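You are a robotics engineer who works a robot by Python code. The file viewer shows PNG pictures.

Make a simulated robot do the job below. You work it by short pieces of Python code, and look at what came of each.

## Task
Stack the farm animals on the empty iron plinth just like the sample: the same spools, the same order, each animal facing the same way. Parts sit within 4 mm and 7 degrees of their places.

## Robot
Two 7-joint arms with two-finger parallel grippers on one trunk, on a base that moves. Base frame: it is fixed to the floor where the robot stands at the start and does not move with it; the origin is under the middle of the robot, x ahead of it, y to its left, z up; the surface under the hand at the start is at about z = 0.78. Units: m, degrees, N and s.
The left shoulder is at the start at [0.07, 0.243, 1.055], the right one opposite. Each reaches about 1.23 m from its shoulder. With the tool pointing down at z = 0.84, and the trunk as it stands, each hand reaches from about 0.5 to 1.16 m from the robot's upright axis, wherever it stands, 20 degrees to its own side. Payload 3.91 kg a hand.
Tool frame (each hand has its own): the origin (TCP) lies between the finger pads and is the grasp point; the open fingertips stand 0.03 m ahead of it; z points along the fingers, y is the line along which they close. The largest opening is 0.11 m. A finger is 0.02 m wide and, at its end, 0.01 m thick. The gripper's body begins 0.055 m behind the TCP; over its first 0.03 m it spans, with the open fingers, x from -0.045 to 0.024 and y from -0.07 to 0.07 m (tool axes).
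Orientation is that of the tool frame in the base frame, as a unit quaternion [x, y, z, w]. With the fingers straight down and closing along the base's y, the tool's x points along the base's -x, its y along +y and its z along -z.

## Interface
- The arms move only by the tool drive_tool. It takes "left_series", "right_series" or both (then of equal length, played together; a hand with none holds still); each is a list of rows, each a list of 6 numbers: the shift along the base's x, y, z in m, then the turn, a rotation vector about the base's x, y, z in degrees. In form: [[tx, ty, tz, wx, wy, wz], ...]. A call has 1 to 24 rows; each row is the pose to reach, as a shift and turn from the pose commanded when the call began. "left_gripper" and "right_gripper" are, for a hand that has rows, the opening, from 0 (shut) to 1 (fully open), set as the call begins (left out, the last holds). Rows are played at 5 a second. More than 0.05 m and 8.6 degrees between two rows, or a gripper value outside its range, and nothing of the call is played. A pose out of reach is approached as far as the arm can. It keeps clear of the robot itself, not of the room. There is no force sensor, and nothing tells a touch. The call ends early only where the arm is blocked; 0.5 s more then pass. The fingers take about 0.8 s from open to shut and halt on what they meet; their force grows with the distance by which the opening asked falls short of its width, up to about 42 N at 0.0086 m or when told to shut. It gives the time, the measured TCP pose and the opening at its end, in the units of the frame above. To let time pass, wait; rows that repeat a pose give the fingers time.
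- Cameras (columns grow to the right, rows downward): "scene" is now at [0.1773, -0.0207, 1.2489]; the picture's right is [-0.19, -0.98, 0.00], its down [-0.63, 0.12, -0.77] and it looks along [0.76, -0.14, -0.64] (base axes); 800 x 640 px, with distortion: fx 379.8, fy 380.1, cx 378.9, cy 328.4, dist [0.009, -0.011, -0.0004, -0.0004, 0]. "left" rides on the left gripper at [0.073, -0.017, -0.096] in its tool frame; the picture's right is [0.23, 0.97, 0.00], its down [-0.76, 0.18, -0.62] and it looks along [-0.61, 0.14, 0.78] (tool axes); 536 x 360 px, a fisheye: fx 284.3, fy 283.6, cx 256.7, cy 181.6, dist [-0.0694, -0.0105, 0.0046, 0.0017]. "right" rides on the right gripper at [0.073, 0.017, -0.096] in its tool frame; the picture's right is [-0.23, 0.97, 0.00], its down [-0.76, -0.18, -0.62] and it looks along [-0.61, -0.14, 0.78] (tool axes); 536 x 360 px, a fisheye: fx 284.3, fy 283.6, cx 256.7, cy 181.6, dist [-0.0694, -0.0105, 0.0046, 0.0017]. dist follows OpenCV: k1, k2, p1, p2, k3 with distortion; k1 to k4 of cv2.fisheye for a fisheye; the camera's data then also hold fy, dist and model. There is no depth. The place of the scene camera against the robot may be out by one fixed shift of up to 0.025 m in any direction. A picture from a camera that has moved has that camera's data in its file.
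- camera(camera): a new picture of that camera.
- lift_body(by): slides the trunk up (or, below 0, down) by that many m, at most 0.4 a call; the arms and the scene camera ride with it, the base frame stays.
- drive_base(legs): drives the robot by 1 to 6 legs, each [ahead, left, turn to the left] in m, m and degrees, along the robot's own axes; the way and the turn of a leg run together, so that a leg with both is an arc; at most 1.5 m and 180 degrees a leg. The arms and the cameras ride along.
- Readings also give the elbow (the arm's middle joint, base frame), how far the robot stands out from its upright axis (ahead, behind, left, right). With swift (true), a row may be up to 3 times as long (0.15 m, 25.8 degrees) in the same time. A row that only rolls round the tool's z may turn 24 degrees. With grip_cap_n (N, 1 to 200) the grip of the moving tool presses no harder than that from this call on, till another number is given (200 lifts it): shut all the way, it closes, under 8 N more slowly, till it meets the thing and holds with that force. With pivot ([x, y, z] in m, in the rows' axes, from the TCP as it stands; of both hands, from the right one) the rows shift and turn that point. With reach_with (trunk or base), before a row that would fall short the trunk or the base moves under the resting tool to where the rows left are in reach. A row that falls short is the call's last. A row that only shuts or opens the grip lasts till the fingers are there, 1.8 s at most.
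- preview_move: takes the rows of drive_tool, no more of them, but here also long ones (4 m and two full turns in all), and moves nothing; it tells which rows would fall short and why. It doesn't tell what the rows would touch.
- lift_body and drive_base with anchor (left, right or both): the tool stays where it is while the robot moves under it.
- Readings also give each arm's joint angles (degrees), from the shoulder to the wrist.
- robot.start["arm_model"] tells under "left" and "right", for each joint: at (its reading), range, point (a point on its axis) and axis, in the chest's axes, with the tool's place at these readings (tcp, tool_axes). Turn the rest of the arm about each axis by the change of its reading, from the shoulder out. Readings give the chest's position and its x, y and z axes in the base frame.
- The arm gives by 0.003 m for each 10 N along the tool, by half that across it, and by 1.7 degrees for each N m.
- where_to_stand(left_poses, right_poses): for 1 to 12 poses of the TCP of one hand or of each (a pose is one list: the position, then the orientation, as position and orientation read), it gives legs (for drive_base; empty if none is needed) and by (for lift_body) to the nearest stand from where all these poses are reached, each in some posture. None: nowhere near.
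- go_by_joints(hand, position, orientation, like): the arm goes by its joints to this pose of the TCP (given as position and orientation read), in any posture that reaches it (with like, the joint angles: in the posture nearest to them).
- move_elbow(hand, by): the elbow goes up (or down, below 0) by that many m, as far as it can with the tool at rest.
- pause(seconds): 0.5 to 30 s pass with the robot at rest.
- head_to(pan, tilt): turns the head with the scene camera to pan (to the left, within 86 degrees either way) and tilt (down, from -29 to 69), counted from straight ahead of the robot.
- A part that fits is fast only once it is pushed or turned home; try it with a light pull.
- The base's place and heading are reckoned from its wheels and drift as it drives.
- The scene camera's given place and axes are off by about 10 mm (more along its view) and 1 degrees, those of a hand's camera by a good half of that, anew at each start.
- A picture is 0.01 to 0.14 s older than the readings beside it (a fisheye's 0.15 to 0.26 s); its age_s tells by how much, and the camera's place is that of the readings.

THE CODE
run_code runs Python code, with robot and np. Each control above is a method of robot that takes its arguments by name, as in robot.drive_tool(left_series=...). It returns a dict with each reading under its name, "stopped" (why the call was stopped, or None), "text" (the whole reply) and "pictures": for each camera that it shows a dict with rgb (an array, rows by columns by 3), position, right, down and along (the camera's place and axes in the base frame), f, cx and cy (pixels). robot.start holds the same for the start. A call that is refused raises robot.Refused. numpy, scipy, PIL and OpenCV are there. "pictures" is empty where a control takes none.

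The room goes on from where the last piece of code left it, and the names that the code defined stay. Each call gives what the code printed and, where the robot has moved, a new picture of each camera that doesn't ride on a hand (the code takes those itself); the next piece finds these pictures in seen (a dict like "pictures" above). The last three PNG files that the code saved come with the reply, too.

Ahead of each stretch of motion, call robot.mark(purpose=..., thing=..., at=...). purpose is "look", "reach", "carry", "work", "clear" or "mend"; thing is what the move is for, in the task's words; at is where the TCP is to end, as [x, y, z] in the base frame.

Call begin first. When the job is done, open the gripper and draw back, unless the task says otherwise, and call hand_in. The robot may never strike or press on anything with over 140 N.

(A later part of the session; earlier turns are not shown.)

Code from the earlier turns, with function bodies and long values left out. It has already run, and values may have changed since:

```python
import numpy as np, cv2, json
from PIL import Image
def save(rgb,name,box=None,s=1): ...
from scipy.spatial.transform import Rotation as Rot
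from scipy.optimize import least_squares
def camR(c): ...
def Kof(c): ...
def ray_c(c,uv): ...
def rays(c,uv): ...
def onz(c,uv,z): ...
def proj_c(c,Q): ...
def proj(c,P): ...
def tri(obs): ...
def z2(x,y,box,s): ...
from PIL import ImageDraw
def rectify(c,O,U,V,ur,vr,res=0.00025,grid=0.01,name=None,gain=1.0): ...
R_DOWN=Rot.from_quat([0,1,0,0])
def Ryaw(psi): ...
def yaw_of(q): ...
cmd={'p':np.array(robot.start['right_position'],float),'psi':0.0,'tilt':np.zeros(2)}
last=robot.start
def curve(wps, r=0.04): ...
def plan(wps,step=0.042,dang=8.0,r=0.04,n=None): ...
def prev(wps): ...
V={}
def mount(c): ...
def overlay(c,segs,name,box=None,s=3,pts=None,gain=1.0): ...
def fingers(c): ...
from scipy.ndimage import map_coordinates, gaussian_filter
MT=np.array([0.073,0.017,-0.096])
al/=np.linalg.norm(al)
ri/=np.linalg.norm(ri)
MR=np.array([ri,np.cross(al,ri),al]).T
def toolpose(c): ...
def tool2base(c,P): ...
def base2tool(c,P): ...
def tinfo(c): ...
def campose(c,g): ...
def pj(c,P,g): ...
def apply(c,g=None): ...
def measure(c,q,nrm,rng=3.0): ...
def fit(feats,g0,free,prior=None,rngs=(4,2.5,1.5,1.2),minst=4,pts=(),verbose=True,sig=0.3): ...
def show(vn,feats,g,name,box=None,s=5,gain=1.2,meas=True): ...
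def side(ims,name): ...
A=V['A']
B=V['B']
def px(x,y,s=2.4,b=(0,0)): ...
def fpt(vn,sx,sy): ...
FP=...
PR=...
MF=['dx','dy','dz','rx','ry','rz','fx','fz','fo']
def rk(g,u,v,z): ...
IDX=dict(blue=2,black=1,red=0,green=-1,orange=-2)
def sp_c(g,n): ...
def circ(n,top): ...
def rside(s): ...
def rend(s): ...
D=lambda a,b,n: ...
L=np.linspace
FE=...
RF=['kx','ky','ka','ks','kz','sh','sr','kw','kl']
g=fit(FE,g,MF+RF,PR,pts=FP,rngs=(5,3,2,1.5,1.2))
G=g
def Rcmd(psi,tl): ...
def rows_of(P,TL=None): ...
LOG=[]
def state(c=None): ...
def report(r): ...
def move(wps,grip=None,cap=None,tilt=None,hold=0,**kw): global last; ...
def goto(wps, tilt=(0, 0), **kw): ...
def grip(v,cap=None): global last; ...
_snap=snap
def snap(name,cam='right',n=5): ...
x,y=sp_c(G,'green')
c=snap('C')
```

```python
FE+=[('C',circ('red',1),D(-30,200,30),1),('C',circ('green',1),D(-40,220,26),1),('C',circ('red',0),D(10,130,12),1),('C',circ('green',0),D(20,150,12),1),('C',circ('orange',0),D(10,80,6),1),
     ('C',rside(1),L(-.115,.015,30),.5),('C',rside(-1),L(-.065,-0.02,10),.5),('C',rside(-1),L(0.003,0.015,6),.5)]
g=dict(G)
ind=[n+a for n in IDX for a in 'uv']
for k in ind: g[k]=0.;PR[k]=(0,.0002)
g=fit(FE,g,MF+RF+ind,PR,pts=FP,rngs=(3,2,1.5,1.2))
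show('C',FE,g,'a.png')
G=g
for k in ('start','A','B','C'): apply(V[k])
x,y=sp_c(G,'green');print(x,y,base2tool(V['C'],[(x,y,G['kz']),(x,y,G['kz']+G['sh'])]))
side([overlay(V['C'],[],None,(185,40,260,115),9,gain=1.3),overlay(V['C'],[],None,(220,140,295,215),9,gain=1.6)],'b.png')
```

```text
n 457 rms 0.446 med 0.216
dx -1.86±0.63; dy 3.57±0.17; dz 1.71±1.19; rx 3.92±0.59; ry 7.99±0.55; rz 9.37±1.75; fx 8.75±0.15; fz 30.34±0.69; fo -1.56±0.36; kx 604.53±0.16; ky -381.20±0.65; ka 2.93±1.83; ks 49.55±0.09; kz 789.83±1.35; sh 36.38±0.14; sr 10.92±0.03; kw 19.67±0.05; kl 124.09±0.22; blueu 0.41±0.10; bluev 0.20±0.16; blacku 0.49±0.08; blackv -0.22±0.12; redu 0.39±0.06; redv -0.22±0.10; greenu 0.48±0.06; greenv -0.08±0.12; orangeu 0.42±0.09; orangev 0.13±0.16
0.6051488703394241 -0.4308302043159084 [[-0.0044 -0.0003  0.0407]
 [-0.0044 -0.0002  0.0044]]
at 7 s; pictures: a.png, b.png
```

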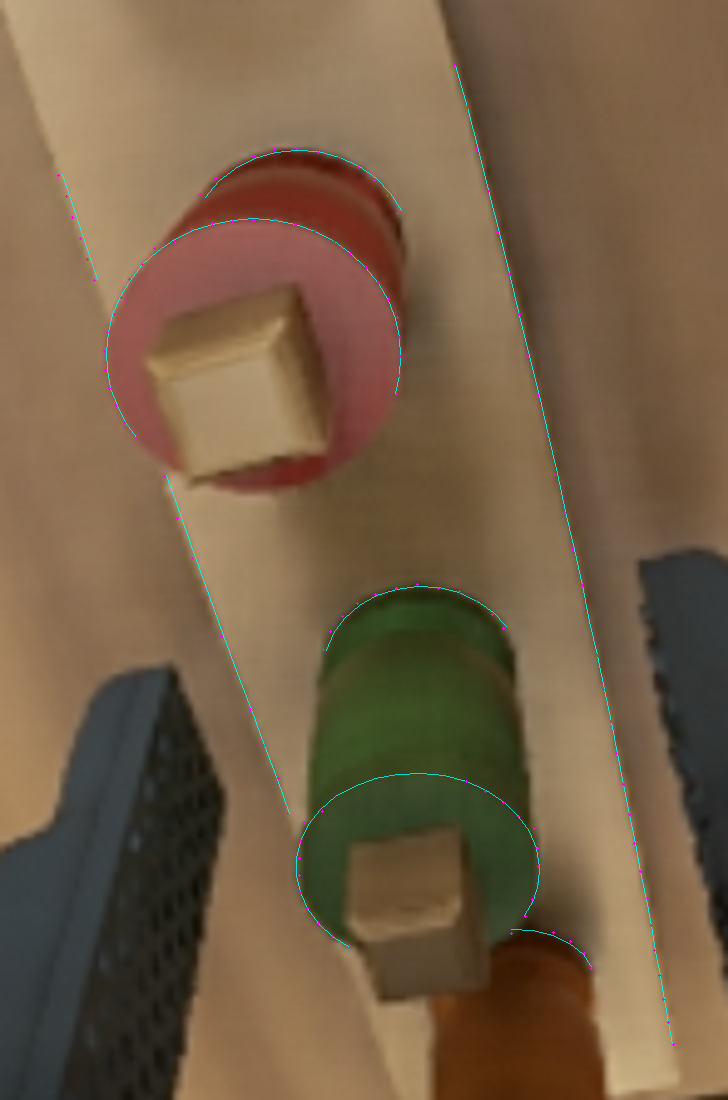

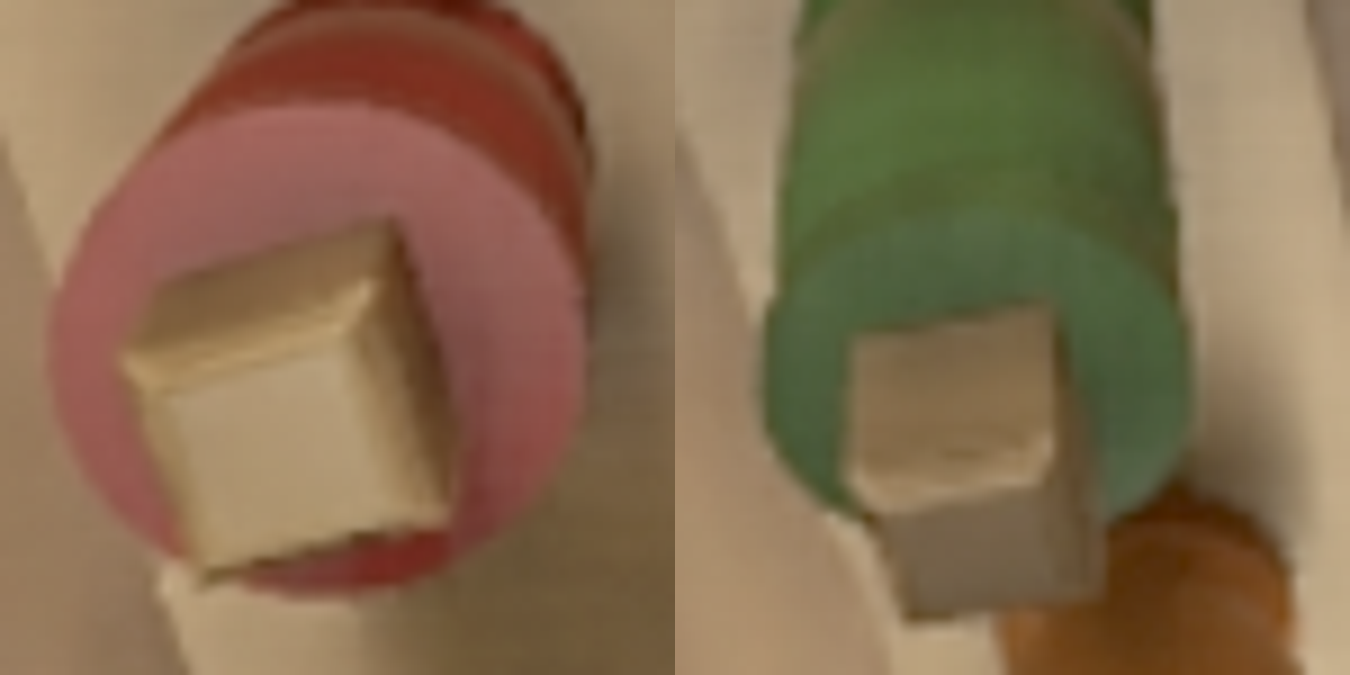

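```python
def viewvars(g,vn,sp=0.0005,sa=0.002):
    c=V[vn];p,R=toolpose(c);d=(c['tp']-p)/2;w=(Rot.from_quat(c['tq'])*Rot.from_matrix(R).inv()).as_rotvec()/2
    ks=[vn+'_'+a for a in 'xyzabc']
    for k,m,s in zip(ks,list(d)+list(w),[sp]*3+[sa]*3):
        PR[k]=(float(m),s);g.setdefault(k,float(m))
    return ks
def fpt(vn,sx,sy):
    def f(g):
        p,R=tp_(V[vn],g);return p+np.array([(sx*g['fx'],sy*(V[vn]['w']/2+g['fo']),g['fz'])])@R.T
    return f
def tp_(c,g):
    p,R=toolpose(c);n=c['name']
    if n+'_x' in g:
        p=p+np.array([g[n+'_x'],g[n+'_y'],g[n+'_z']]);R=Rot.from_rotvec([g[n+'_a'],g[n+'_b'],g[n+'_c']]).as_matrix()@R
    return p,R
FP=[('B',fpt('B',1,-1),px(338,110,10,(170,130)),.6),('B',fpt('B',-1,-1),px(443,372,10,(170,130)),.5),('B',fpt('B',1,1),px(131,150,10,(285,105)),.6),
    ('start',fpt('start',1,-1),px(322,135,10,(125,140)),.6),('start',fpt('start',-1,-1),px(443,380,10,(125,140)),.5),
    ('start',fpt('start',1,1),px(124,163,10,(340,95)),.6),('start',fpt('start',-1,1),px(142,452,10,(340,95)),.5)]
g=dict(G);VV=sum([viewvars(g,v) for v in 'ABC'],[])
g=fit(FE,g,MF+RF+ind+VV,PR,pts=FP,rngs=(3,2,1.5,1.2))
G=g
def intool(vn,P,g=None):
    p,R=tp_(V[vn],g or G);return (np.atleast_2d(P)-p)@R
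x,y=sp_c(G,'green');print(x,y,intool('C',[(x,y,G['kz']),(x,y,G['kz']+G['sh'])]))
print([np.round(r,2) for r in fit.rs[-7:]])
print([(o[6],round(float(np.mean(r)),2),round(float(np.std(r)),2)) for o,r in zip(fit.obs,fit.rs)])
```

```text
n 457 rms 0.263 med 0.128
dx 3.94±0.63; dy 2.22±0.37; dz -6.78±1.18; rx -8.78±1.65; ry 2.51±1.82; rz 7.43±2.62; fx 9.31±0.16; fz 30.22±0.69; fo 1.02±0.32; kx 605.68±0.36; ky -376.15±0.73; ka 4.66±2.87; ks 49.61±0.22; kz 798.45±1.51; sh 36.72±0.23; sr 10.89±0.05; kw 19.70±0.10; kl 124.10±0.55; blueu 0.09±0.11; bluev 0.11±0.16; blacku 0.09±0.09; blackv -0.03±0.12; redu 0.12±0.06; redv -0.04±0.10; greenu 0.13±0.06; greenv -0.08±0.12; orangeu 0.11±0.10; orangev 0.13±0.16; A_x -0.22±0.39; A_y 0.04±0.42; A_z 0.11±0.42; A_a 1.76±1.60; A_b -1.53±1.67; A_c 0.65±1.37; B_x -0.29±0.32; B_y 0.56±0.32; B_z 0.72±0.34; B_a 1.73±1.56; B_b 0.07±1.53; B_c 0.55±1.30; C_x 0.81±0.33; C_y -0.05±0.35; C_z 0.44±0.41; C_a -1.53±1.52; C_b -2.18±1.50; C_c -2.27±1.34
0.6060382864368716 -0.4258310179855632 [[ 0.0007 -0.0002  0.0325]
 [ 0.0006 -0.0001 -0.0042]]
[array([0.18, 0.07]), array([0.3 , 0.67]), array([0.04, 0.43]), array([-0.26, -0.22]), array([-0.03, -0.1 ]), array([-0.19, -0.46]), array([ 0.17, -0.09])]
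[('A', 0.02, 0.19), ('A', -0.14, 0.46), ('A', 0.1, 0.22), ('A', 0.04, 0.09), ('A', 0.15, 0.1), ('A', -0.02, 0.15), ('A', 0.07, 0.23), ('A', 0.28, 0.06), ('A', 0.01, 0.38), ('A', -0.03, 0.13), ('B', -0.06, 0.29), ('B', 0.02, 0.33), ('B', 0.06, 0.35), ('B', 0.0, 0.13), ('B', 0.06, 0.09), ('B', -0.06, 0.1), ('B', -0.06, 0.14), ('B', 0.05, 0.17), ('B', -0.04, 0.12), ('B', -0.17, 0.15), ('C', -0.07, 0.24), ('C', -0.05, 0.44), ('C', 0.03, 0.08), ('C', 0.03, 0.11), ('C', -0.38, 0.46), ('C', -0.02, 0.22), ('C', 0.1, 0.22), ('C', 0.04, 0.02)]
at 7 s; pictures: none, as the robot has not moved
```

```python
for k in ('start','A','B','C'): apply(V[k])
grip(0)
c=snap('D');save(c['rgb'],'a.png',(150,60,360,260),5)
```

```text
t 8.9 tool [ 0.6068 -0.4286  0.8333] psi -89.80 tilt [-0.02 -0.07] | minus cmd mm [-1.9 -3.4  3.1] -0.09 [0.12 0.25] w 0.0207 stopped None
   q [82.2, 76.9, -85.1, 123.2, -93.3, 88.4, -43.9] elbow [0.2255, -0.7585, 1.0428] chest [0.0091, -0.0006, 1.0588] read [0.6072, -0.4262, 0.8313]
at 9 s; pictures: scene, a.png
```

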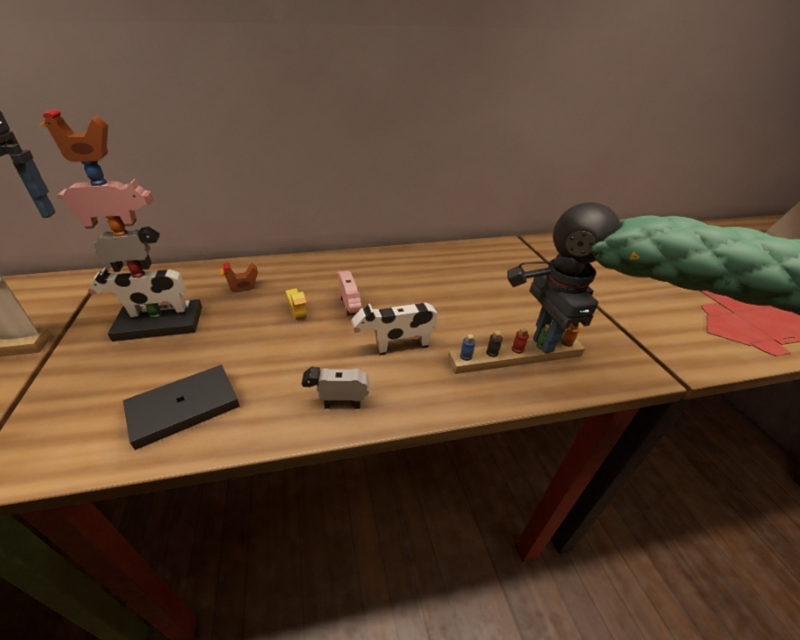

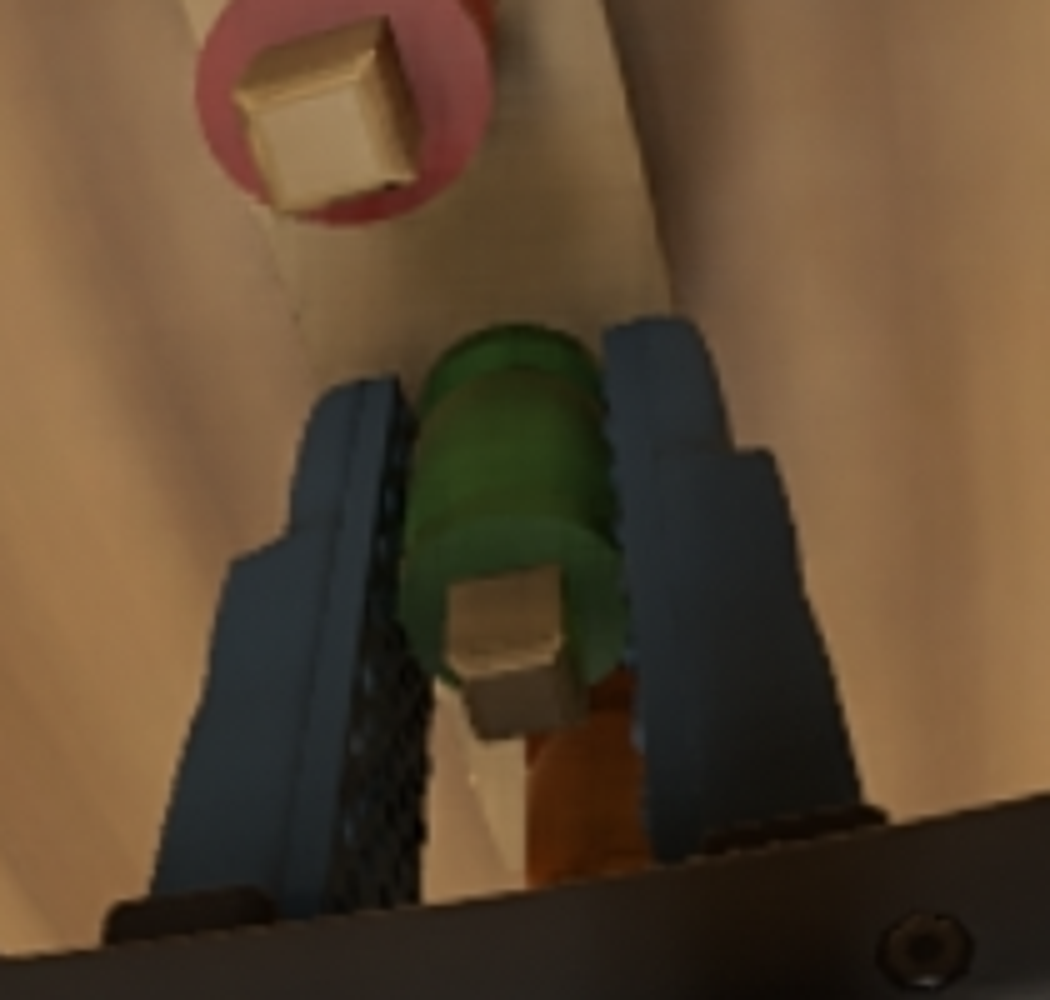

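```python
OFF=np.array([-0.0024,-0.0020,0.0013])
def viewvars(g,vn,sp=0.0006,sa=0.0004):
    c=V[vn];p,R=toolpose(c);d=(p+c['tp']+2*(c['cmd'][:3]+OFF))/4-p
    ks=[vn+'_'+a for a in 'xyzabc']
    for k,m,s in zip(ks,list(d)+[0,0,0],[sp]*3+[sa]*3):
        PR[k]=(float(m),s);g[k]=float(m)
    return ks
g=dict(G);VV=sum([viewvars(g,v) for v in 'ABCD'],[])
FD=[('D',circ('red',1),D(-30,200,30),1),('D',circ('red',0),D(10,130,12),1),('D',rside(1),L(-.04,.015,15),.5),('D',rside(-1),L(-.035,-0.02,5),.5),('D',rside(-1),L(0.003,0.015,6),.5)]
FP2=FP+[('D',fpt('D',1,-1),px(397,377,5,(150,60)),.4),('D',fpt('D',1,1),px(604,328,5,(150,60)),.4)]
g=fit(FE+FD,g,MF+RF+ind+VV,PR,pts=FP2,rngs=(3,2,1.5,1.2))
for v in 'ABCD': print(v,(tp_(V[v],g)[0]-V[v]['cmd'][:3])*1000)
print([np.round(r,2) for r in fit.rs[-9:]])
G=g
x,y=sp_c(G,'green');print(x,y,intool('D',[(x,y,G['kz']),(x,y,G['kz']+G['sh'])]))
```

```text
n 527 rms 0.268 med 0.135
dx 3.86±0.51; dy 1.88±0.30; dz -6.65±1.05; rx -10.26±1.14; ry 2.62±1.25; rz 5.91±2.56; fx 9.29±0.15; fz 30.21±0.69; fo 0.96±0.24; kx 605.62±0.35; ky -376.54±0.64; ka 6.43±2.66; ks 49.67±0.23; kz 798.29±1.39; sh 36.77±0.22; sr 10.90±0.05; kw 19.74±0.10; kl 124.26±0.57; blueu 0.14±0.10; bluev 0.12±0.16; blacku 0.10±0.08; blackv -0.02±0.12; redu 0.07±0.05; redv -0.05±0.10; greenu 0.14±0.06; greenv -0.06±0.12; orangeu 0.08±0.09; orangev 0.14±0.16; A_x -0.26±0.39; A_y 0.15±0.46; A_z 0.41±0.48; A_a 0.12±0.39; A_b -0.06±0.40; A_c 0.13±0.38; B_x -0.34±0.31; B_y 0.43±0.31; B_z 0.90±0.36; B_a 0.12±0.39; B_b 0.07±0.39; B_c 0.24±0.37; C_x 0.99±0.32; C_y -0.32±0.34; C_z 0.62±0.39; C_a -0.23±0.39; C_b -0.06±0.39; C_c -0.35±0.38; D_x 0.08±0.32; D_y 1.42±0.34; D_z -1.80±0.40; D_a 0.02±0.39; D_b 0.04±0.39; D_c -0.04±0.40
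A [-2.6718 -2.8751  1.3108]
B [-2.6885 -1.6167  1.7149]
C [-2.3482 -1.5085  0.9918]
D [-1.8368 -1.9347  1.3152]
[array([0.24, 0.04]), array([0.31, 0.64]), array([0.03, 0.48]), array([-0.33, -0.25]), array([-0.14, -0.12]), array([-0.17, -0.37]), array([ 0.14, -0.05]), array([-0.01, -0.45]), array([0.11, 0.26])]
0.6060829439882901 -0.42627042114137875 [[ 0.0009 -0.0008  0.0332]
 [ 0.0009 -0.0008 -0.0036]]
at 9 s; pictures: none, as the robot has not moved
```

```python
def off_est():
    return OFF
def goto(wps,tilt=(0,0),off=None,**kw):
    p,psi,tl=state();o=np.r_[OFF if off is None else off,psi-cmd['psi']];to=tl-cmd['tilt']
    return move([np.array(w,float)-o for w in wps],tilt=None if tilt is None else np.array(tilt)-to,**kw)
robot.mark(purpose='carry',thing='green spool',at=[0.60,0.205,0.831])
p0=cmd['p']+OFF
goto([(p0[0],p0[1],0.90,-89.8),(0.603,-0.30,0.955,-86),(0.60,0.10,0.955,-72),(0.60,0.205,0.92,-69.6)],r=0.035)
c=snap('E');save(c['rgb'],'a.png',s=2.4)
```

```text
t 13.8 tool [0.6006 0.2055 0.9197] psi -69.54 tilt [-0.27  0.  ] | minus cmd mm [-1.8 -1.5  1. ] -0.03 [-0.15  0.25] w 0.0207 stopped None
   q [93.1, 9.7, -86.4, 105.7, -86.5, 93.3, -14.2] elbow [0.6086, -0.2983, 1.0888] chest [0.0107, 0.0046, 1.0547] read [0.6012, 0.2057, 0.921]
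at 14 s; pictures: scene, a.png
```

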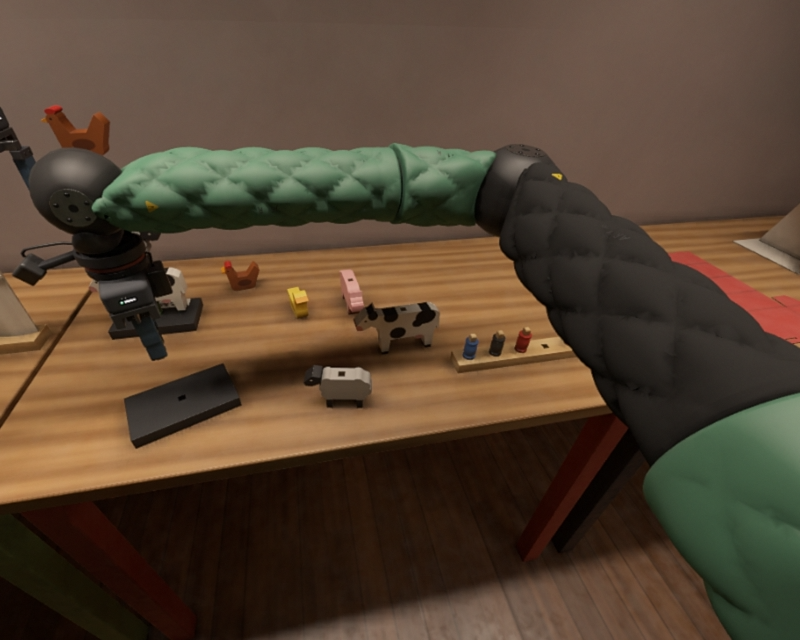

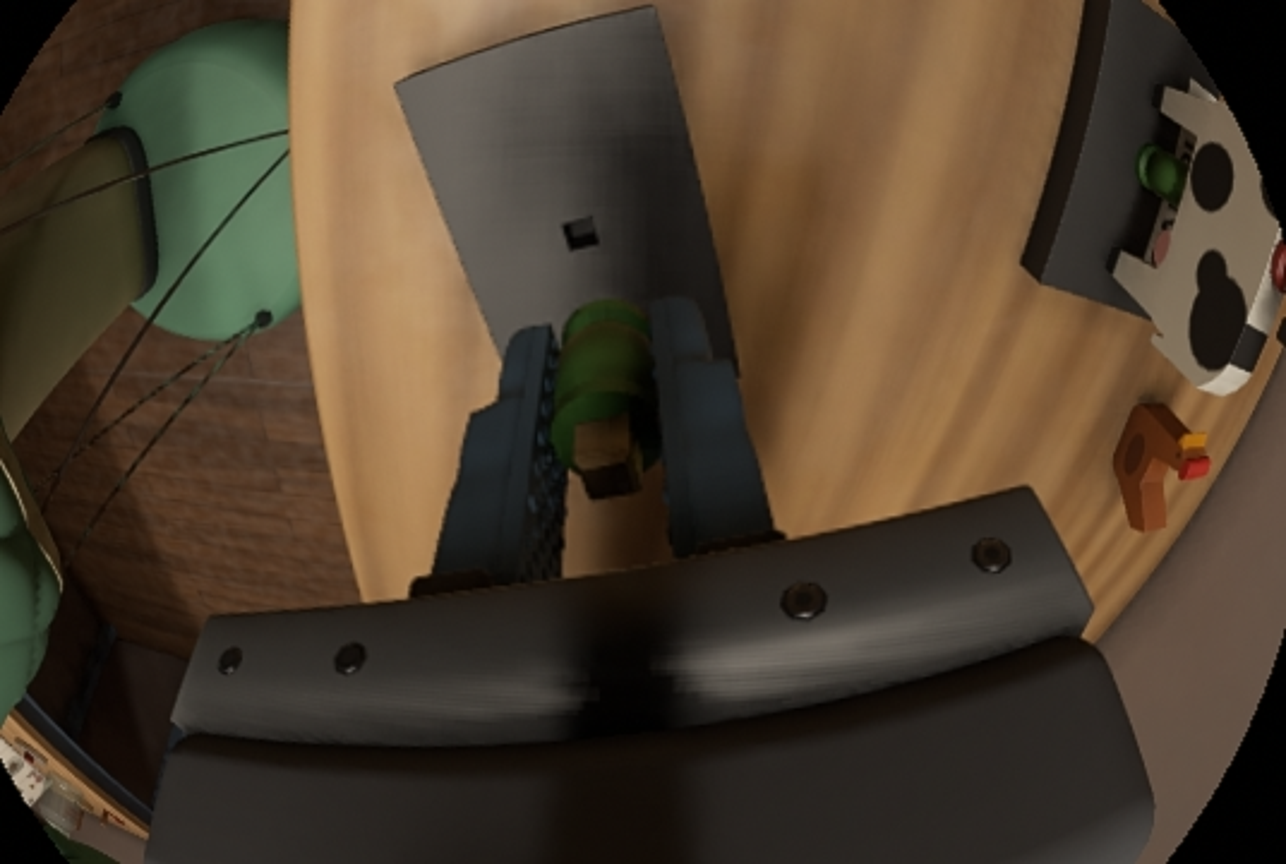

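```python
E=V['E'];g=dict(G);VE=viewvars(g,'E');apply(E,g)
Pq=onz(E,[px(395,85),px(654,5),px(738,375),px(580,233)],0.798);print(Pq,np.linalg.norm(Pq[0]-Pq[1]),np.linalg.norm(Pq[2]-Pq[1]),np.degrees(np.arctan2(*(Pq[1]-Pq[0])[[1,0]])))
def frame(pre):
    # u along the long side (toward the camera), v across; angle pre+'a' is the direction of u
    def f(g,u,v,dz=0):
        ca,sa=np.cos(g[pre+'a']),np.sin(g[pre+'a']);u,v,dz=np.broadcast_arrays(u,v,dz)
        return np.c_[g[pre+'x']+ca*u-sa*v,g[pre+'y']+sa*u+ca*v,g[pre+'z']+dz]
    return f
pf=frame('p')
def ed_u(fr,key,s,dz=0): return lambda g,t: fr(g,t,s*g[key],dz)
def ed_v(fr,key,s,dz=0): return lambda g,t: fr(g,s*g[key],t,dz)
def hole(vn,fr,key,w=1,sides='uUvV'):
    t=L(-.0035,.0035,7);o=[]
    if 'u' in sides:o.append((vn,ed_u(fr,key,-1),t,w))
    if 'U' in sides:o.append((vn,ed_u(fr,key,1),t,w))
    if 'v' in sides:o.append((vn,ed_v(fr,key,-1),t,w))
    if 'V' in sides:o.append((vn,ed_v(fr,key,1),t,w))
    return o
g.update(px=Pq[3,0],py=Pq[3,1],pz=0.798,pa=np.arctan2(*(Pq[1]-Pq[0])[[1,0]])+np.pi/2,pw=0.045,pl=0.075,ph=0.0053)
FPl=[('E',ed_u(pf,'pw',1),L(-.03,.07,25),.7),('E',ed_u(pf,'pw',-1),L(-.06,.07,30),.7),('E',ed_v(pf,'pl',1),L(-.04,.04,20),.7)]+hole('E',pf,'ph')
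g=fit(FPl,g,['px','py','pa','pw','pl','ph'],PR)
print(np.degrees(g['pa']))
show('E',FPl,g,'a.png');G=g
save(E['rgb'],'b.png',(220,80,265,115),20)
```

```text
[[0.5227 0.2485 0.798 ]
 [0.6054 0.2821 0.798 ]
 [0.6591 0.1438 0.798 ]
 [0.591  0.1963 0.798 ]] 0.08923072849325286 0.14838602169124335 22.124082191515008
n 103 rms 0.141 med 0.085
px 591.06±0.05; py 196.10±0.07; pa 1945.54±1.31; pw 45.09±0.05; pl 75.71±0.11; ph 5.46±0.05
111.47114564907662
at 14 s; pictures: a.png, b.png
```

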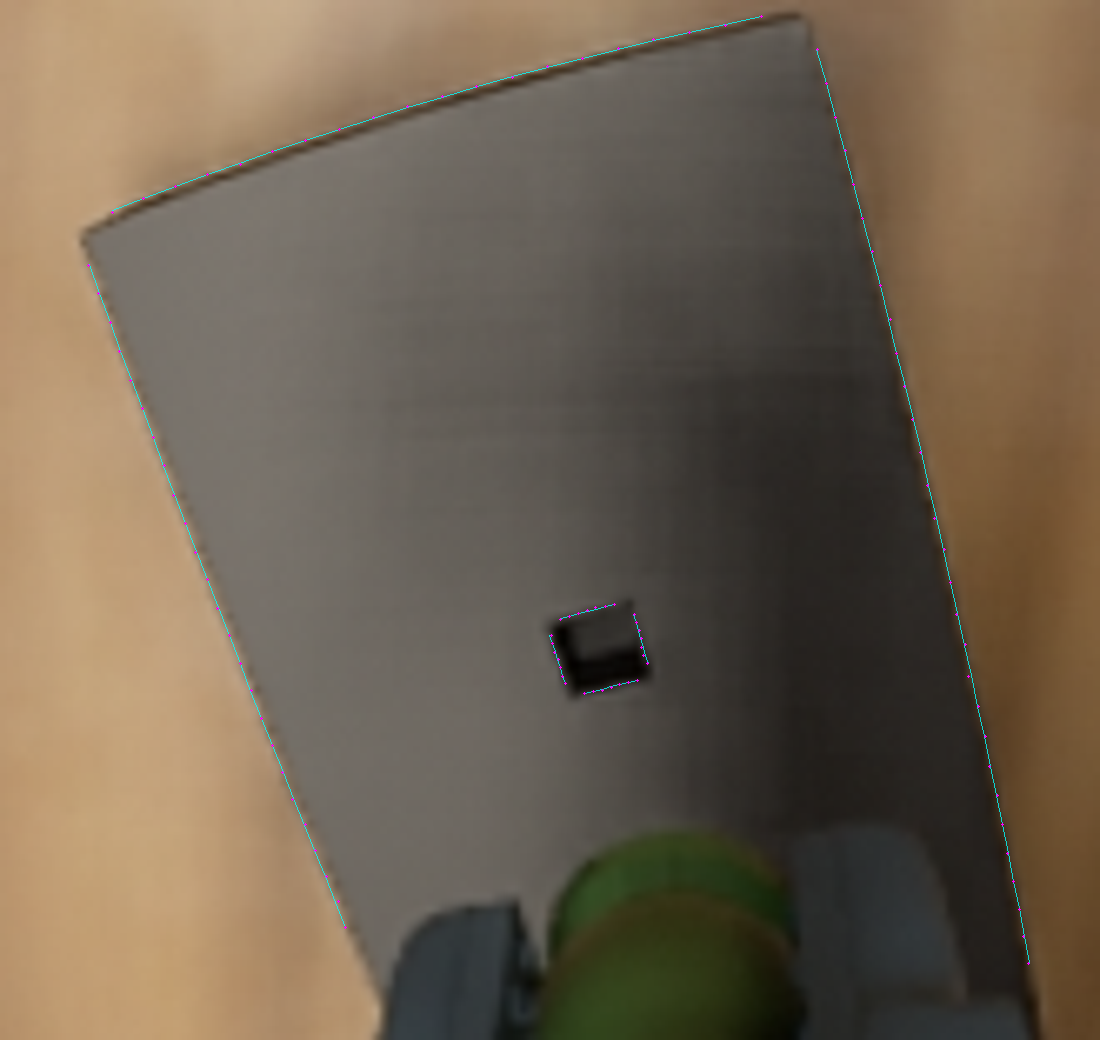

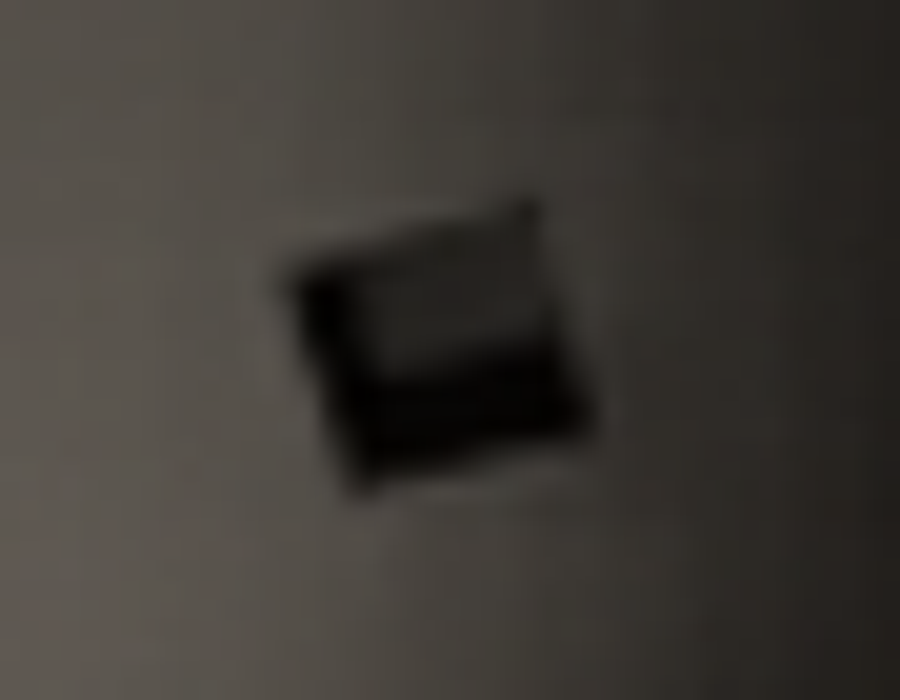

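```python
goto([(0.5914,0.1955,0.856,-68.6)],step=0.025)
c=snap('F');save(c['rgb'],'a.png',(150,0,360,220),5)
d=np.abs(V['F']['f32']-V['D']['f32'])
side([overlay(V[k],[],None,(215,110,295,220),7,gain=1.8) for k in 'DF'],'b.png')
```

```text
t 15.1 tool [0.5916 0.1952 0.8562] psi -68.59 tilt [0.  0.1] | minus cmd mm [-2.2 -2.3  1.5] -0.02 [-0.15  0.36] w 0.0207 stopped None
   q [89.4, 10.9, -89.7, 108.2, -91.0, 90.2, -14.0] elbow [0.6079, -0.3061, 1.051] chest [0.0107, 0.0045, 1.0548] read [0.5921, 0.1951, 0.8568]
at 15 s; pictures: scene, a.png, b.png
```

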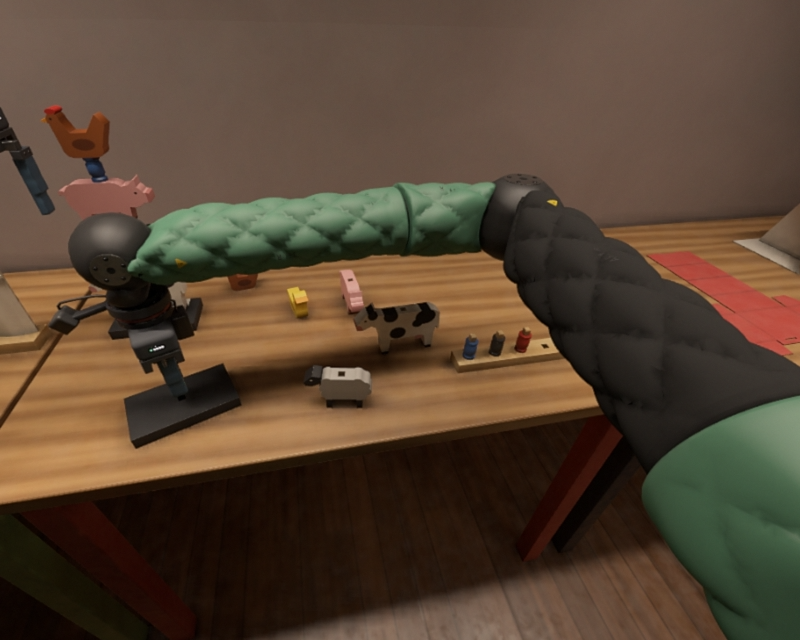

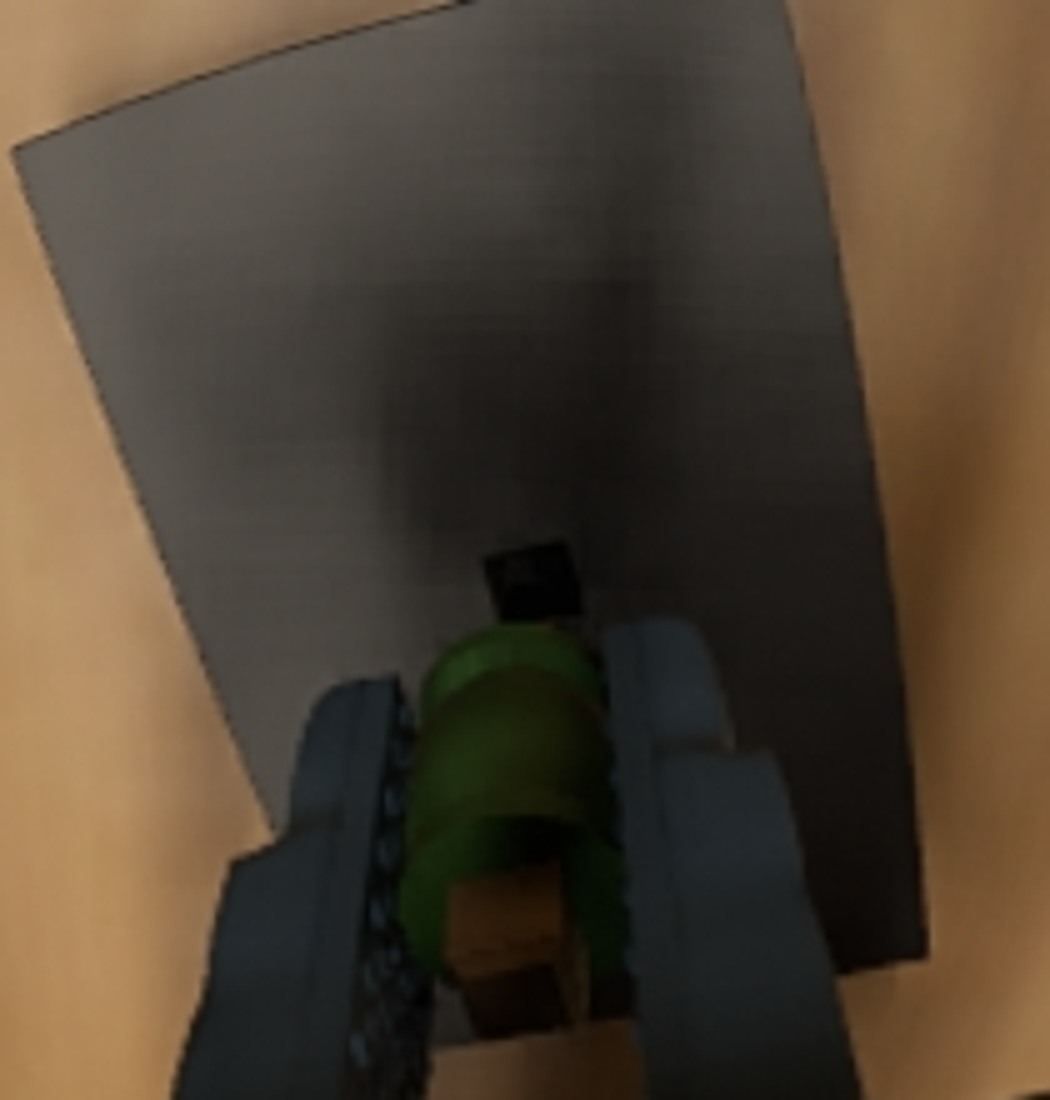

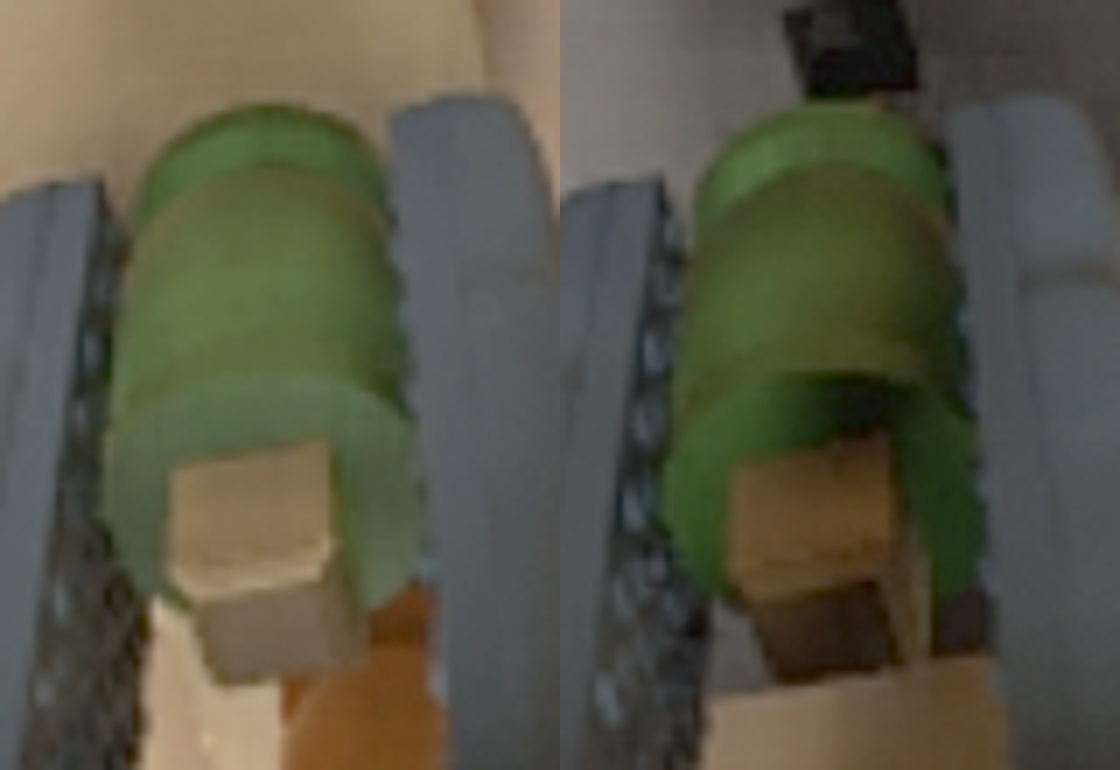

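```python
g=dict(G);VF=viewvars(g,'F')
FPl2=[('F',ed_u(pf,'pw',1),L(-.035,.07,25),.7),('F',ed_u(pf,'pw',-1),L(-.07,.06,30),.7),('F',ed_v(pf,'pl',1),L(-.01,.04,14),.4),('F',ed_v(pf,'pl',-1),L(-.042,-.03,5),.7),('F',ed_v(pf,'pl',-1),L(.003,.014,4),.4)]+hole('F',pf,'ph',sides='uUV')
def held(vn,pre='h'):
    # point in the held part's frame: u along tool x, v along tool y, w down from its bottom face
    def f(g,u,v,w):
        u,v,w=np.broadcast_arrays(u,v,w)
        Q=np.c_[u,v,w]@Rot.from_rotvec([g.get(pre+'r',0),g.get(pre+'b',0),g.get(pre+'a',0)]).as_matrix().T+[g[pre+'x'],g[pre+'y'],g[pre+'z']]
        p,R=tp_(V[vn],g);return p+Q@R.T
    return f
def hspool(vn,pre='h'):
    H=held(vn,pre)
    return [(vn,lambda g,t:H(g,g['sr']*np.cos(t),g['sr']*np.sin(t),-0.001),D(-55,55,14),1),
            (vn,lambda g,t:H(g,g['sr']*np.cos(t),g['sr']*np.sin(t),-g['sh']),D(-125,50,22),.7),
            (vn,lambda g,t:H(g,g['gw'],t,-g['sh']),L(-.004,.004,8),1),
            (vn,lambda g,t:H(g,g['gw'],-g['gw'],-g['sh']-t),L(.001,.007,6),1),
            (vn,lambda g,t:H(g,t,g['gw'],-g['sh']),L(-.003,.004,6),.5)]
def rpeg(vn,n):
    def P(g,u,v,w):
        x,y=sp_c(g,n);ca,sa=np.cos(g['ka']+np.pi/2),np.sin(g['ka']+np.pi/2);u,v,w=np.broadcast_arrays(u,v,w)
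        return np.c_[x+ca*u+sa*v,y+sa*u-ca*v,g['kz']+g['sh']+w]
    return [(vn,lambda g,t:P(g,g['gw'],t,0),L(-.004,.004,8),1),(vn,lambda g,t:P(g,g['gw'],-g['gw'],t),L(.001,.007,6),1),(vn,lambda g,t:P(g,t,g['gw'],0),L(-.003,.004,6),1)]
g.update(hx=0.0009,hy=-0.0002,hz=0.033,ha=0.,hb=0.,gw=0.005)
PR['hb']=(0,.005);PR['ha']=(0,.03)
FH=hspool('D')+hspool('E')+hspool('F');FG=rpeg('C','red')+rpeg('C','green')
PF=['px','py','pz','pa','pw','pl','ph']
g=fit(FE+FD+FPl+FPl2+FH+FG,g,MF+RF+ind+VV+VE+VF+PF+['hx','hy','hz','ha','hb','gw'],PR,pts=FP2,rngs=(3,2,1.5,1.2))
G=g
show('F',FPl2+FH,g,'a.png');show('F',FPl2+FH,g,'b.png',(215,95,295,220),9,gain=1.8)
for v in 'ABCDEF': print(v,(tp_(V[v],g)[0]-V[v]['cmd'][:3])*1000)
tip=held('F')(g,0,0,0.01)[0];print('peg tip',tip,'hole',g['px'],g['py'],g['pz'],'diff mm',(np.array([g['px'],g['py'],g['pz']])-tip)*1000,np.degrees(g['pa'])-180)
```

```text
n 911 rms 0.317 med 0.137
dx 3.99±0.51; dy 1.78±0.29; dz -6.67±1.05; rx -11.18±0.99; ry 1.81±1.13; rz 6.25±2.56; fx 9.30±0.15; fz 30.20±0.69; fo 0.97±0.24; kx 605.72±0.35; ky -376.42±0.64; ka 5.96±2.66; ks 49.61±0.23; kz 798.64±1.38; sh 36.88±0.22; sr 10.85±0.05; kw 19.70±0.10; kl 124.07±0.56; blueu 0.13±0.10; bluev 0.12±0.16; blacku 0.09±0.08; blackv -0.01±0.12; redu 0.09±0.05; redv 0.01±0.10; greenu 0.10±0.05; greenv -0.05±0.12; orangeu 0.09±0.09; orangev 0.14±0.16; A_x -0.33±0.39; A_y 0.08±0.46; A_z 0.39±0.47; A_a 0.13±0.39; A_b -0.05±0.40; A_c 0.13±0.38; B_x -0.33±0.31; B_y 0.51±0.31; B_z 1.04±0.36; B_a 0.16±0.39; B_b 0.10±0.39; B_c 0.18±0.37; C_x 0.99±0.32; C_y -0.36±0.34; C_z 0.47±0.39; C_a -0.13±0.39; C_b -0.08±0.39; C_c -0.28±0.38; D_x 0.12±0.32; D_y 1.44±0.34; D_z -1.77±0.40; D_a 0.08±0.39; D_b 0.05±0.39; D_c -0.04±0.40; E_x 0.78±0.44; E_y 0.98±0.44; E_z 0.01±0.59; E_a 0.06±0.40; E_b -0.03±0.40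; E_c 0.03±0.39; F_x -0.93±0.44; F_y -1.09±0.44; F_z 0.49±0.59; F_a -0.21±0.40; F_b -0.07±0.40; F_c -0.03±0.39; px 592.04±0.46; py 196.00±1.30; pz 794.06±2.89; pa 1944.99±2.72; pw 45.87±0.63; pl 76.70±1.04; ph 5.57±0.08; hx 0.62±0.64; hy -0.20±0.20; hz 33.40±1.30; ha -62.13±12.61; hb 5.13±2.55; gw 4.87±0.03
A [-2.7375 -2.9505  1.2907]
B [-2.6751 -1.532   1.8552]
C [-2.3423 -1.5434  0.8366]
D [-1.7894 -1.9102  1.3506]
E [-1.0329 -0.5011  1.062 ]
F [-3.0821 -3.3616  1.9701]
peg tip [0.5902 0.1947 0.8133] hole 0.5920412346474561 0.1959979854735029 0.7940587017205104 diff mm [  1.8321   1.3131 -19.2142] -68.56039734969353
at 15 s; pictures: a.png, b.png
```

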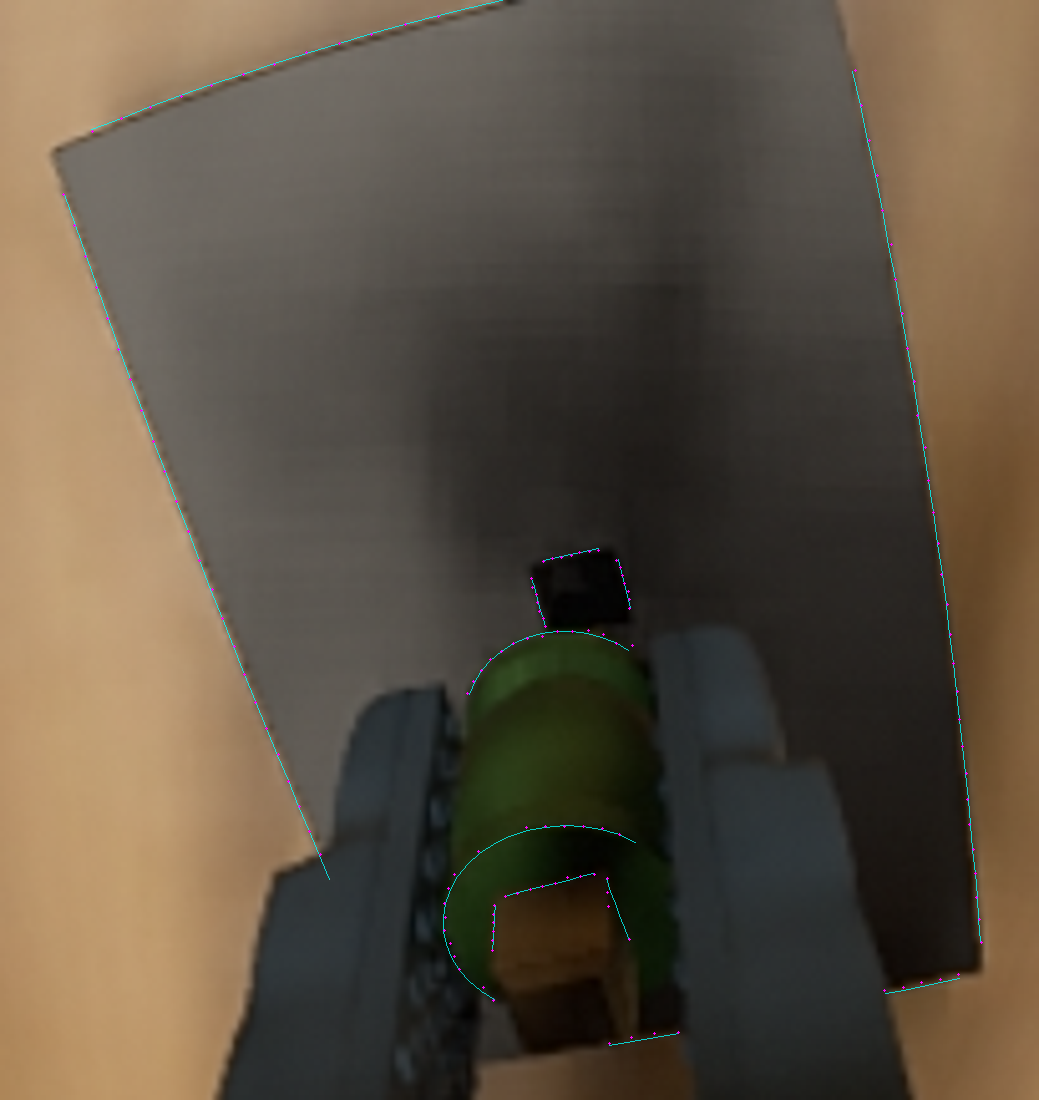

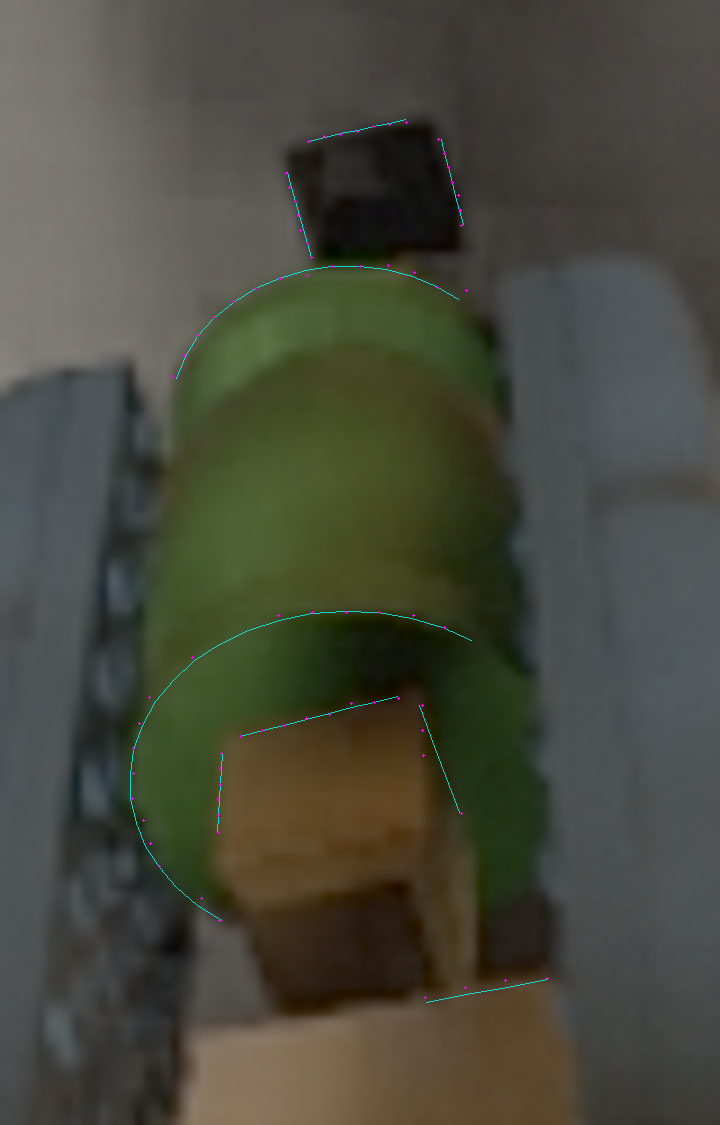

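```python
def quick(vn,feats,free):
    g=dict(G);viewvars(g,vn)
    f2=[(vn,)+f[1:] for f in feats]
    g=fit(f2,g,[vn+'_'+a for a in 'xyz'],{},verbose=False,rngs=(4,2,1.5))
    print(vn,'tool-cmd',(tp_(V[vn],g)[0]-V[vn]['cmd'][:3])*1000,'cam-cmd',(toolpose(V[vn])[0]-V[vn]['cmd'][:3])*1000,state(V[vn])[1:],V[vn]['age_s'])
quick('F',FPl2,None)
snap('F1');quick('F1',FPl2,None)
last=robot.pause(seconds=0.5);report(last)
snap('F2');quick('F2',FPl2,None)
```

```text
F tool-cmd [-3.0769 -3.3862  1.971 ] cam-cmd [-2.1514 -2.2674  1.4802] (np.float64(-68.58736646598902), array([0.0001, 0.1049])) 0.219
F1 tool-cmd [-3.0768 -3.3861  1.9717] cam-cmd [-2.1514 -2.2674  1.4802] (np.float64(-68.58736646598902), array([0.0001, 0.1049])) 0.219
t 15.6 tool [0.5919 0.1947 0.8565] psi -68.59 tilt [0.01 0.1 ] | minus cmd mm [-1.9 -2.8  1.8] -0.02 [-0.14  0.35] w 0.0207 stopped None
   q [89.5, 11.0, -89.7, 108.3, -91.0, 90.2, -14.1] elbow [0.6107, -0.3097, 1.0524] chest [0.0107, 0.0044, 1.0547] read [0.5914, 0.1957, 0.8571]
F2 tool-cmd [-3.5558 -3.2464  1.4864] cam-cmd [-1.9364 -2.7556  1.7728] (np.float64(-68.58788085855511), array([0.0072, 0.0955])) 0.232
at 16 s; pictures: scene
```

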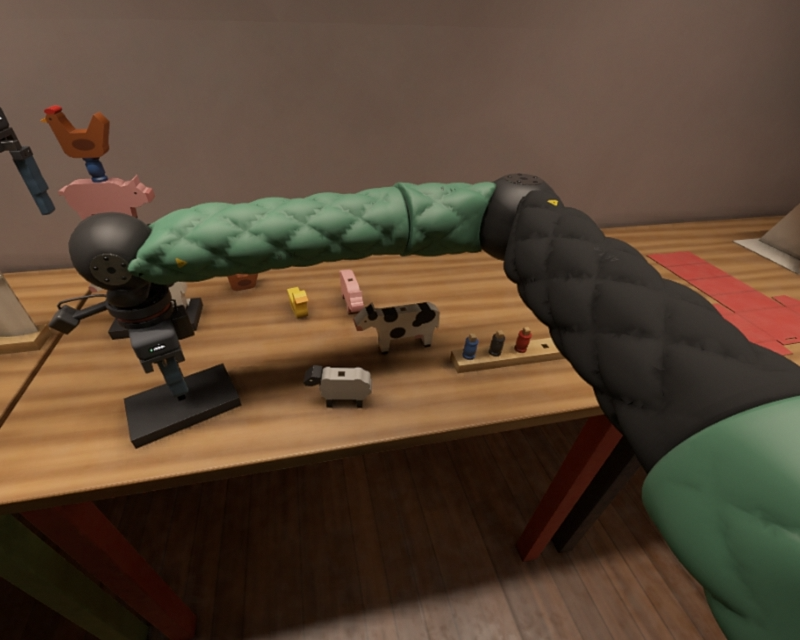

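```python
g=dict(G)
VV=sum([viewvars(g,v,sp=(0.0006 if v in 'AD' else 0.0012),sa=(0.0004 if v in 'AD' else 0.001)) for v in 'ABCDE'],[]);VF=viewvars(g,'F2')
PR.update(ks=(.05,.00005),kl=(.125,.0002),kw=(.02,.0002),pw=(.045,.0001),pl=(.075,.0003))
def rv(feats,vn): return [(vn,)+f[1:] for f in feats]
def hspool(vn,pre='h'):
    H=held(vn,pre)
    return [(vn,lambda g,t:H(g,g['sr']*np.cos(t),g['sr']*np.sin(t),-0.001),D(-60,-5,8),1),(vn,lambda g,t:H(g,g['sr']*np.cos(t),g['sr']*np.sin(t),-0.001),D(35,55,4),1),
            (vn,lambda g,t:H(g,g['sr']*np.cos(t),g['sr']*np.sin(t),-g['sh']),D(-125,50,22),.7),
            (vn,lambda g,t:H(g,g['gw'],t,-g['sh']),L(-.004,.004,8),1),
            (vn,lambda g,t:H(g,g['gw'],-g['gw'],-g['sh']-t),L(.001,.007,6),1)]
FH=hspool('D')+hspool('E')+hspool('F2');g['ha']=0
g=fit(FE+FD+FPl+rv(FPl2,'F2')+FH+FG,g,MF+RF+ind+VV+VF+PF+['hx','hy','hz','ha','hb','gw'],PR,pts=FP2,rngs=(2,1.5,1.2))
G=g
for v in ['A','B','C','D','E','F2']: print(v,(tp_(V[v],g)[0]-V[v]['cmd'][:3])*1000)
tip=held('F2')(g,0,0,0.01)[0];print('peg tip',tip,'hole',g['px'],g['py'],g['pz'],'diff mm',(np.array([g['px'],g['py'],g['pz']])-tip)*1000,np.degrees(g['pa'])-180)
ims=[]
for vn in ('C','D','E','F2'):
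    H=held(vn)
    O=H(g,0,0,-g['sh'])[0];U_=(H(g,0,1,0)-H(g,0,0,0))[0]
    p,R=tp_(V[vn],g);apply(V[vn])
    ims.append(rectify(V[vn],O,R[:,1],R[:,0],(-.013,.013),(-.02,.013),res=0.00008,grid=0.005,gain=1.8))
side(ims,'a.png')
```

```text
n 892 rms 0.297 med 0.14
dx 4.00±0.51; dy 1.75±0.29; dz -6.62±1.05; rx -11.40±1.03; ry 1.61±1.15; rz 6.28±2.59; fx 9.30±0.15; fz 30.20±0.69; fo 0.97±0.24; kx 605.62±0.41; ky -376.84±0.63; ka 5.82±2.72; ks 49.99±0.05; kz 797.21±1.16; sh 37.12±0.16; sr 10.94±0.02; kw 19.85±0.05; kl 124.98±0.16; blueu 0.12±0.10; bluev 0.08±0.14; blacku 0.07±0.08; blackv 0.00±0.11; redu 0.08±0.05; redv 0.03±0.10; greenu 0.08±0.06; greenv -0.04±0.11; orangeu 0.09±0.09; orangev 0.15±0.15; A_x -0.20±0.43; A_y 0.67±0.40; A_z 0.81±0.44; A_a 0.14±0.39; A_b -0.05±0.40; A_c 0.12±0.39; B_x -0.27±0.40; B_y 0.47±0.40; B_z 1.31±0.45; B_a 0.74±0.90; B_b 0.54±0.89; B_c 0.42±0.74; C_x 1.01±0.41; C_y -0.52±0.40; C_z 0.11±0.43; C_a -0.65±0.86; C_b -0.39±0.83; C_c -0.99±0.77; D_x 0.18±0.41; D_y 1.27±0.39; D_z -2.09±0.43; D_a 0.07±0.39; D_b 0.07±0.39; D_c -0.05±0.40; E_x 1.42±0.55; E_y 1.43±0.56; E_z -0.73±0.58; E_a 0.14±0.99; E_b 0.02±0.99; E_c 0.06±0.87; F2_x -0.74±0.54; F2_y 0.21±0.54; F2_z 0.21±0.54; F2_a -0.17±0.40; F2_b -0.09±0.40; F2_c -0.01±0.39; px 592.70±0.56; py 198.17±0.75; pz 797.74±1.23; pa 1945.03±2.77; pw 44.97±0.09; pl 75.16±0.16; ph 5.44±0.04; hx 0.26±0.55; hy -0.22±0.19; hz 34.01±1.16; ha -59.67±13.00; hb 4.12±2.59; gw 4.93±0.02
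A [-2.6107 -2.3569  1.7086]
B [-2.6114 -1.5712  2.1205]
C [-2.3233 -1.7065  0.4808]
D [-1.7302 -2.0796  1.0242]
E [-0.3887 -0.0576  0.3174]
F2 [-2.6748 -2.5482  1.9856]
peg tip [0.5907 0.1951 0.8127] hole 0.5927017803555826 0.1981742654711025 0.7977405186338034 diff mm [  1.96     3.0256 -14.9381] -68.55816536445003
at 16 s; pictures: a.png
```

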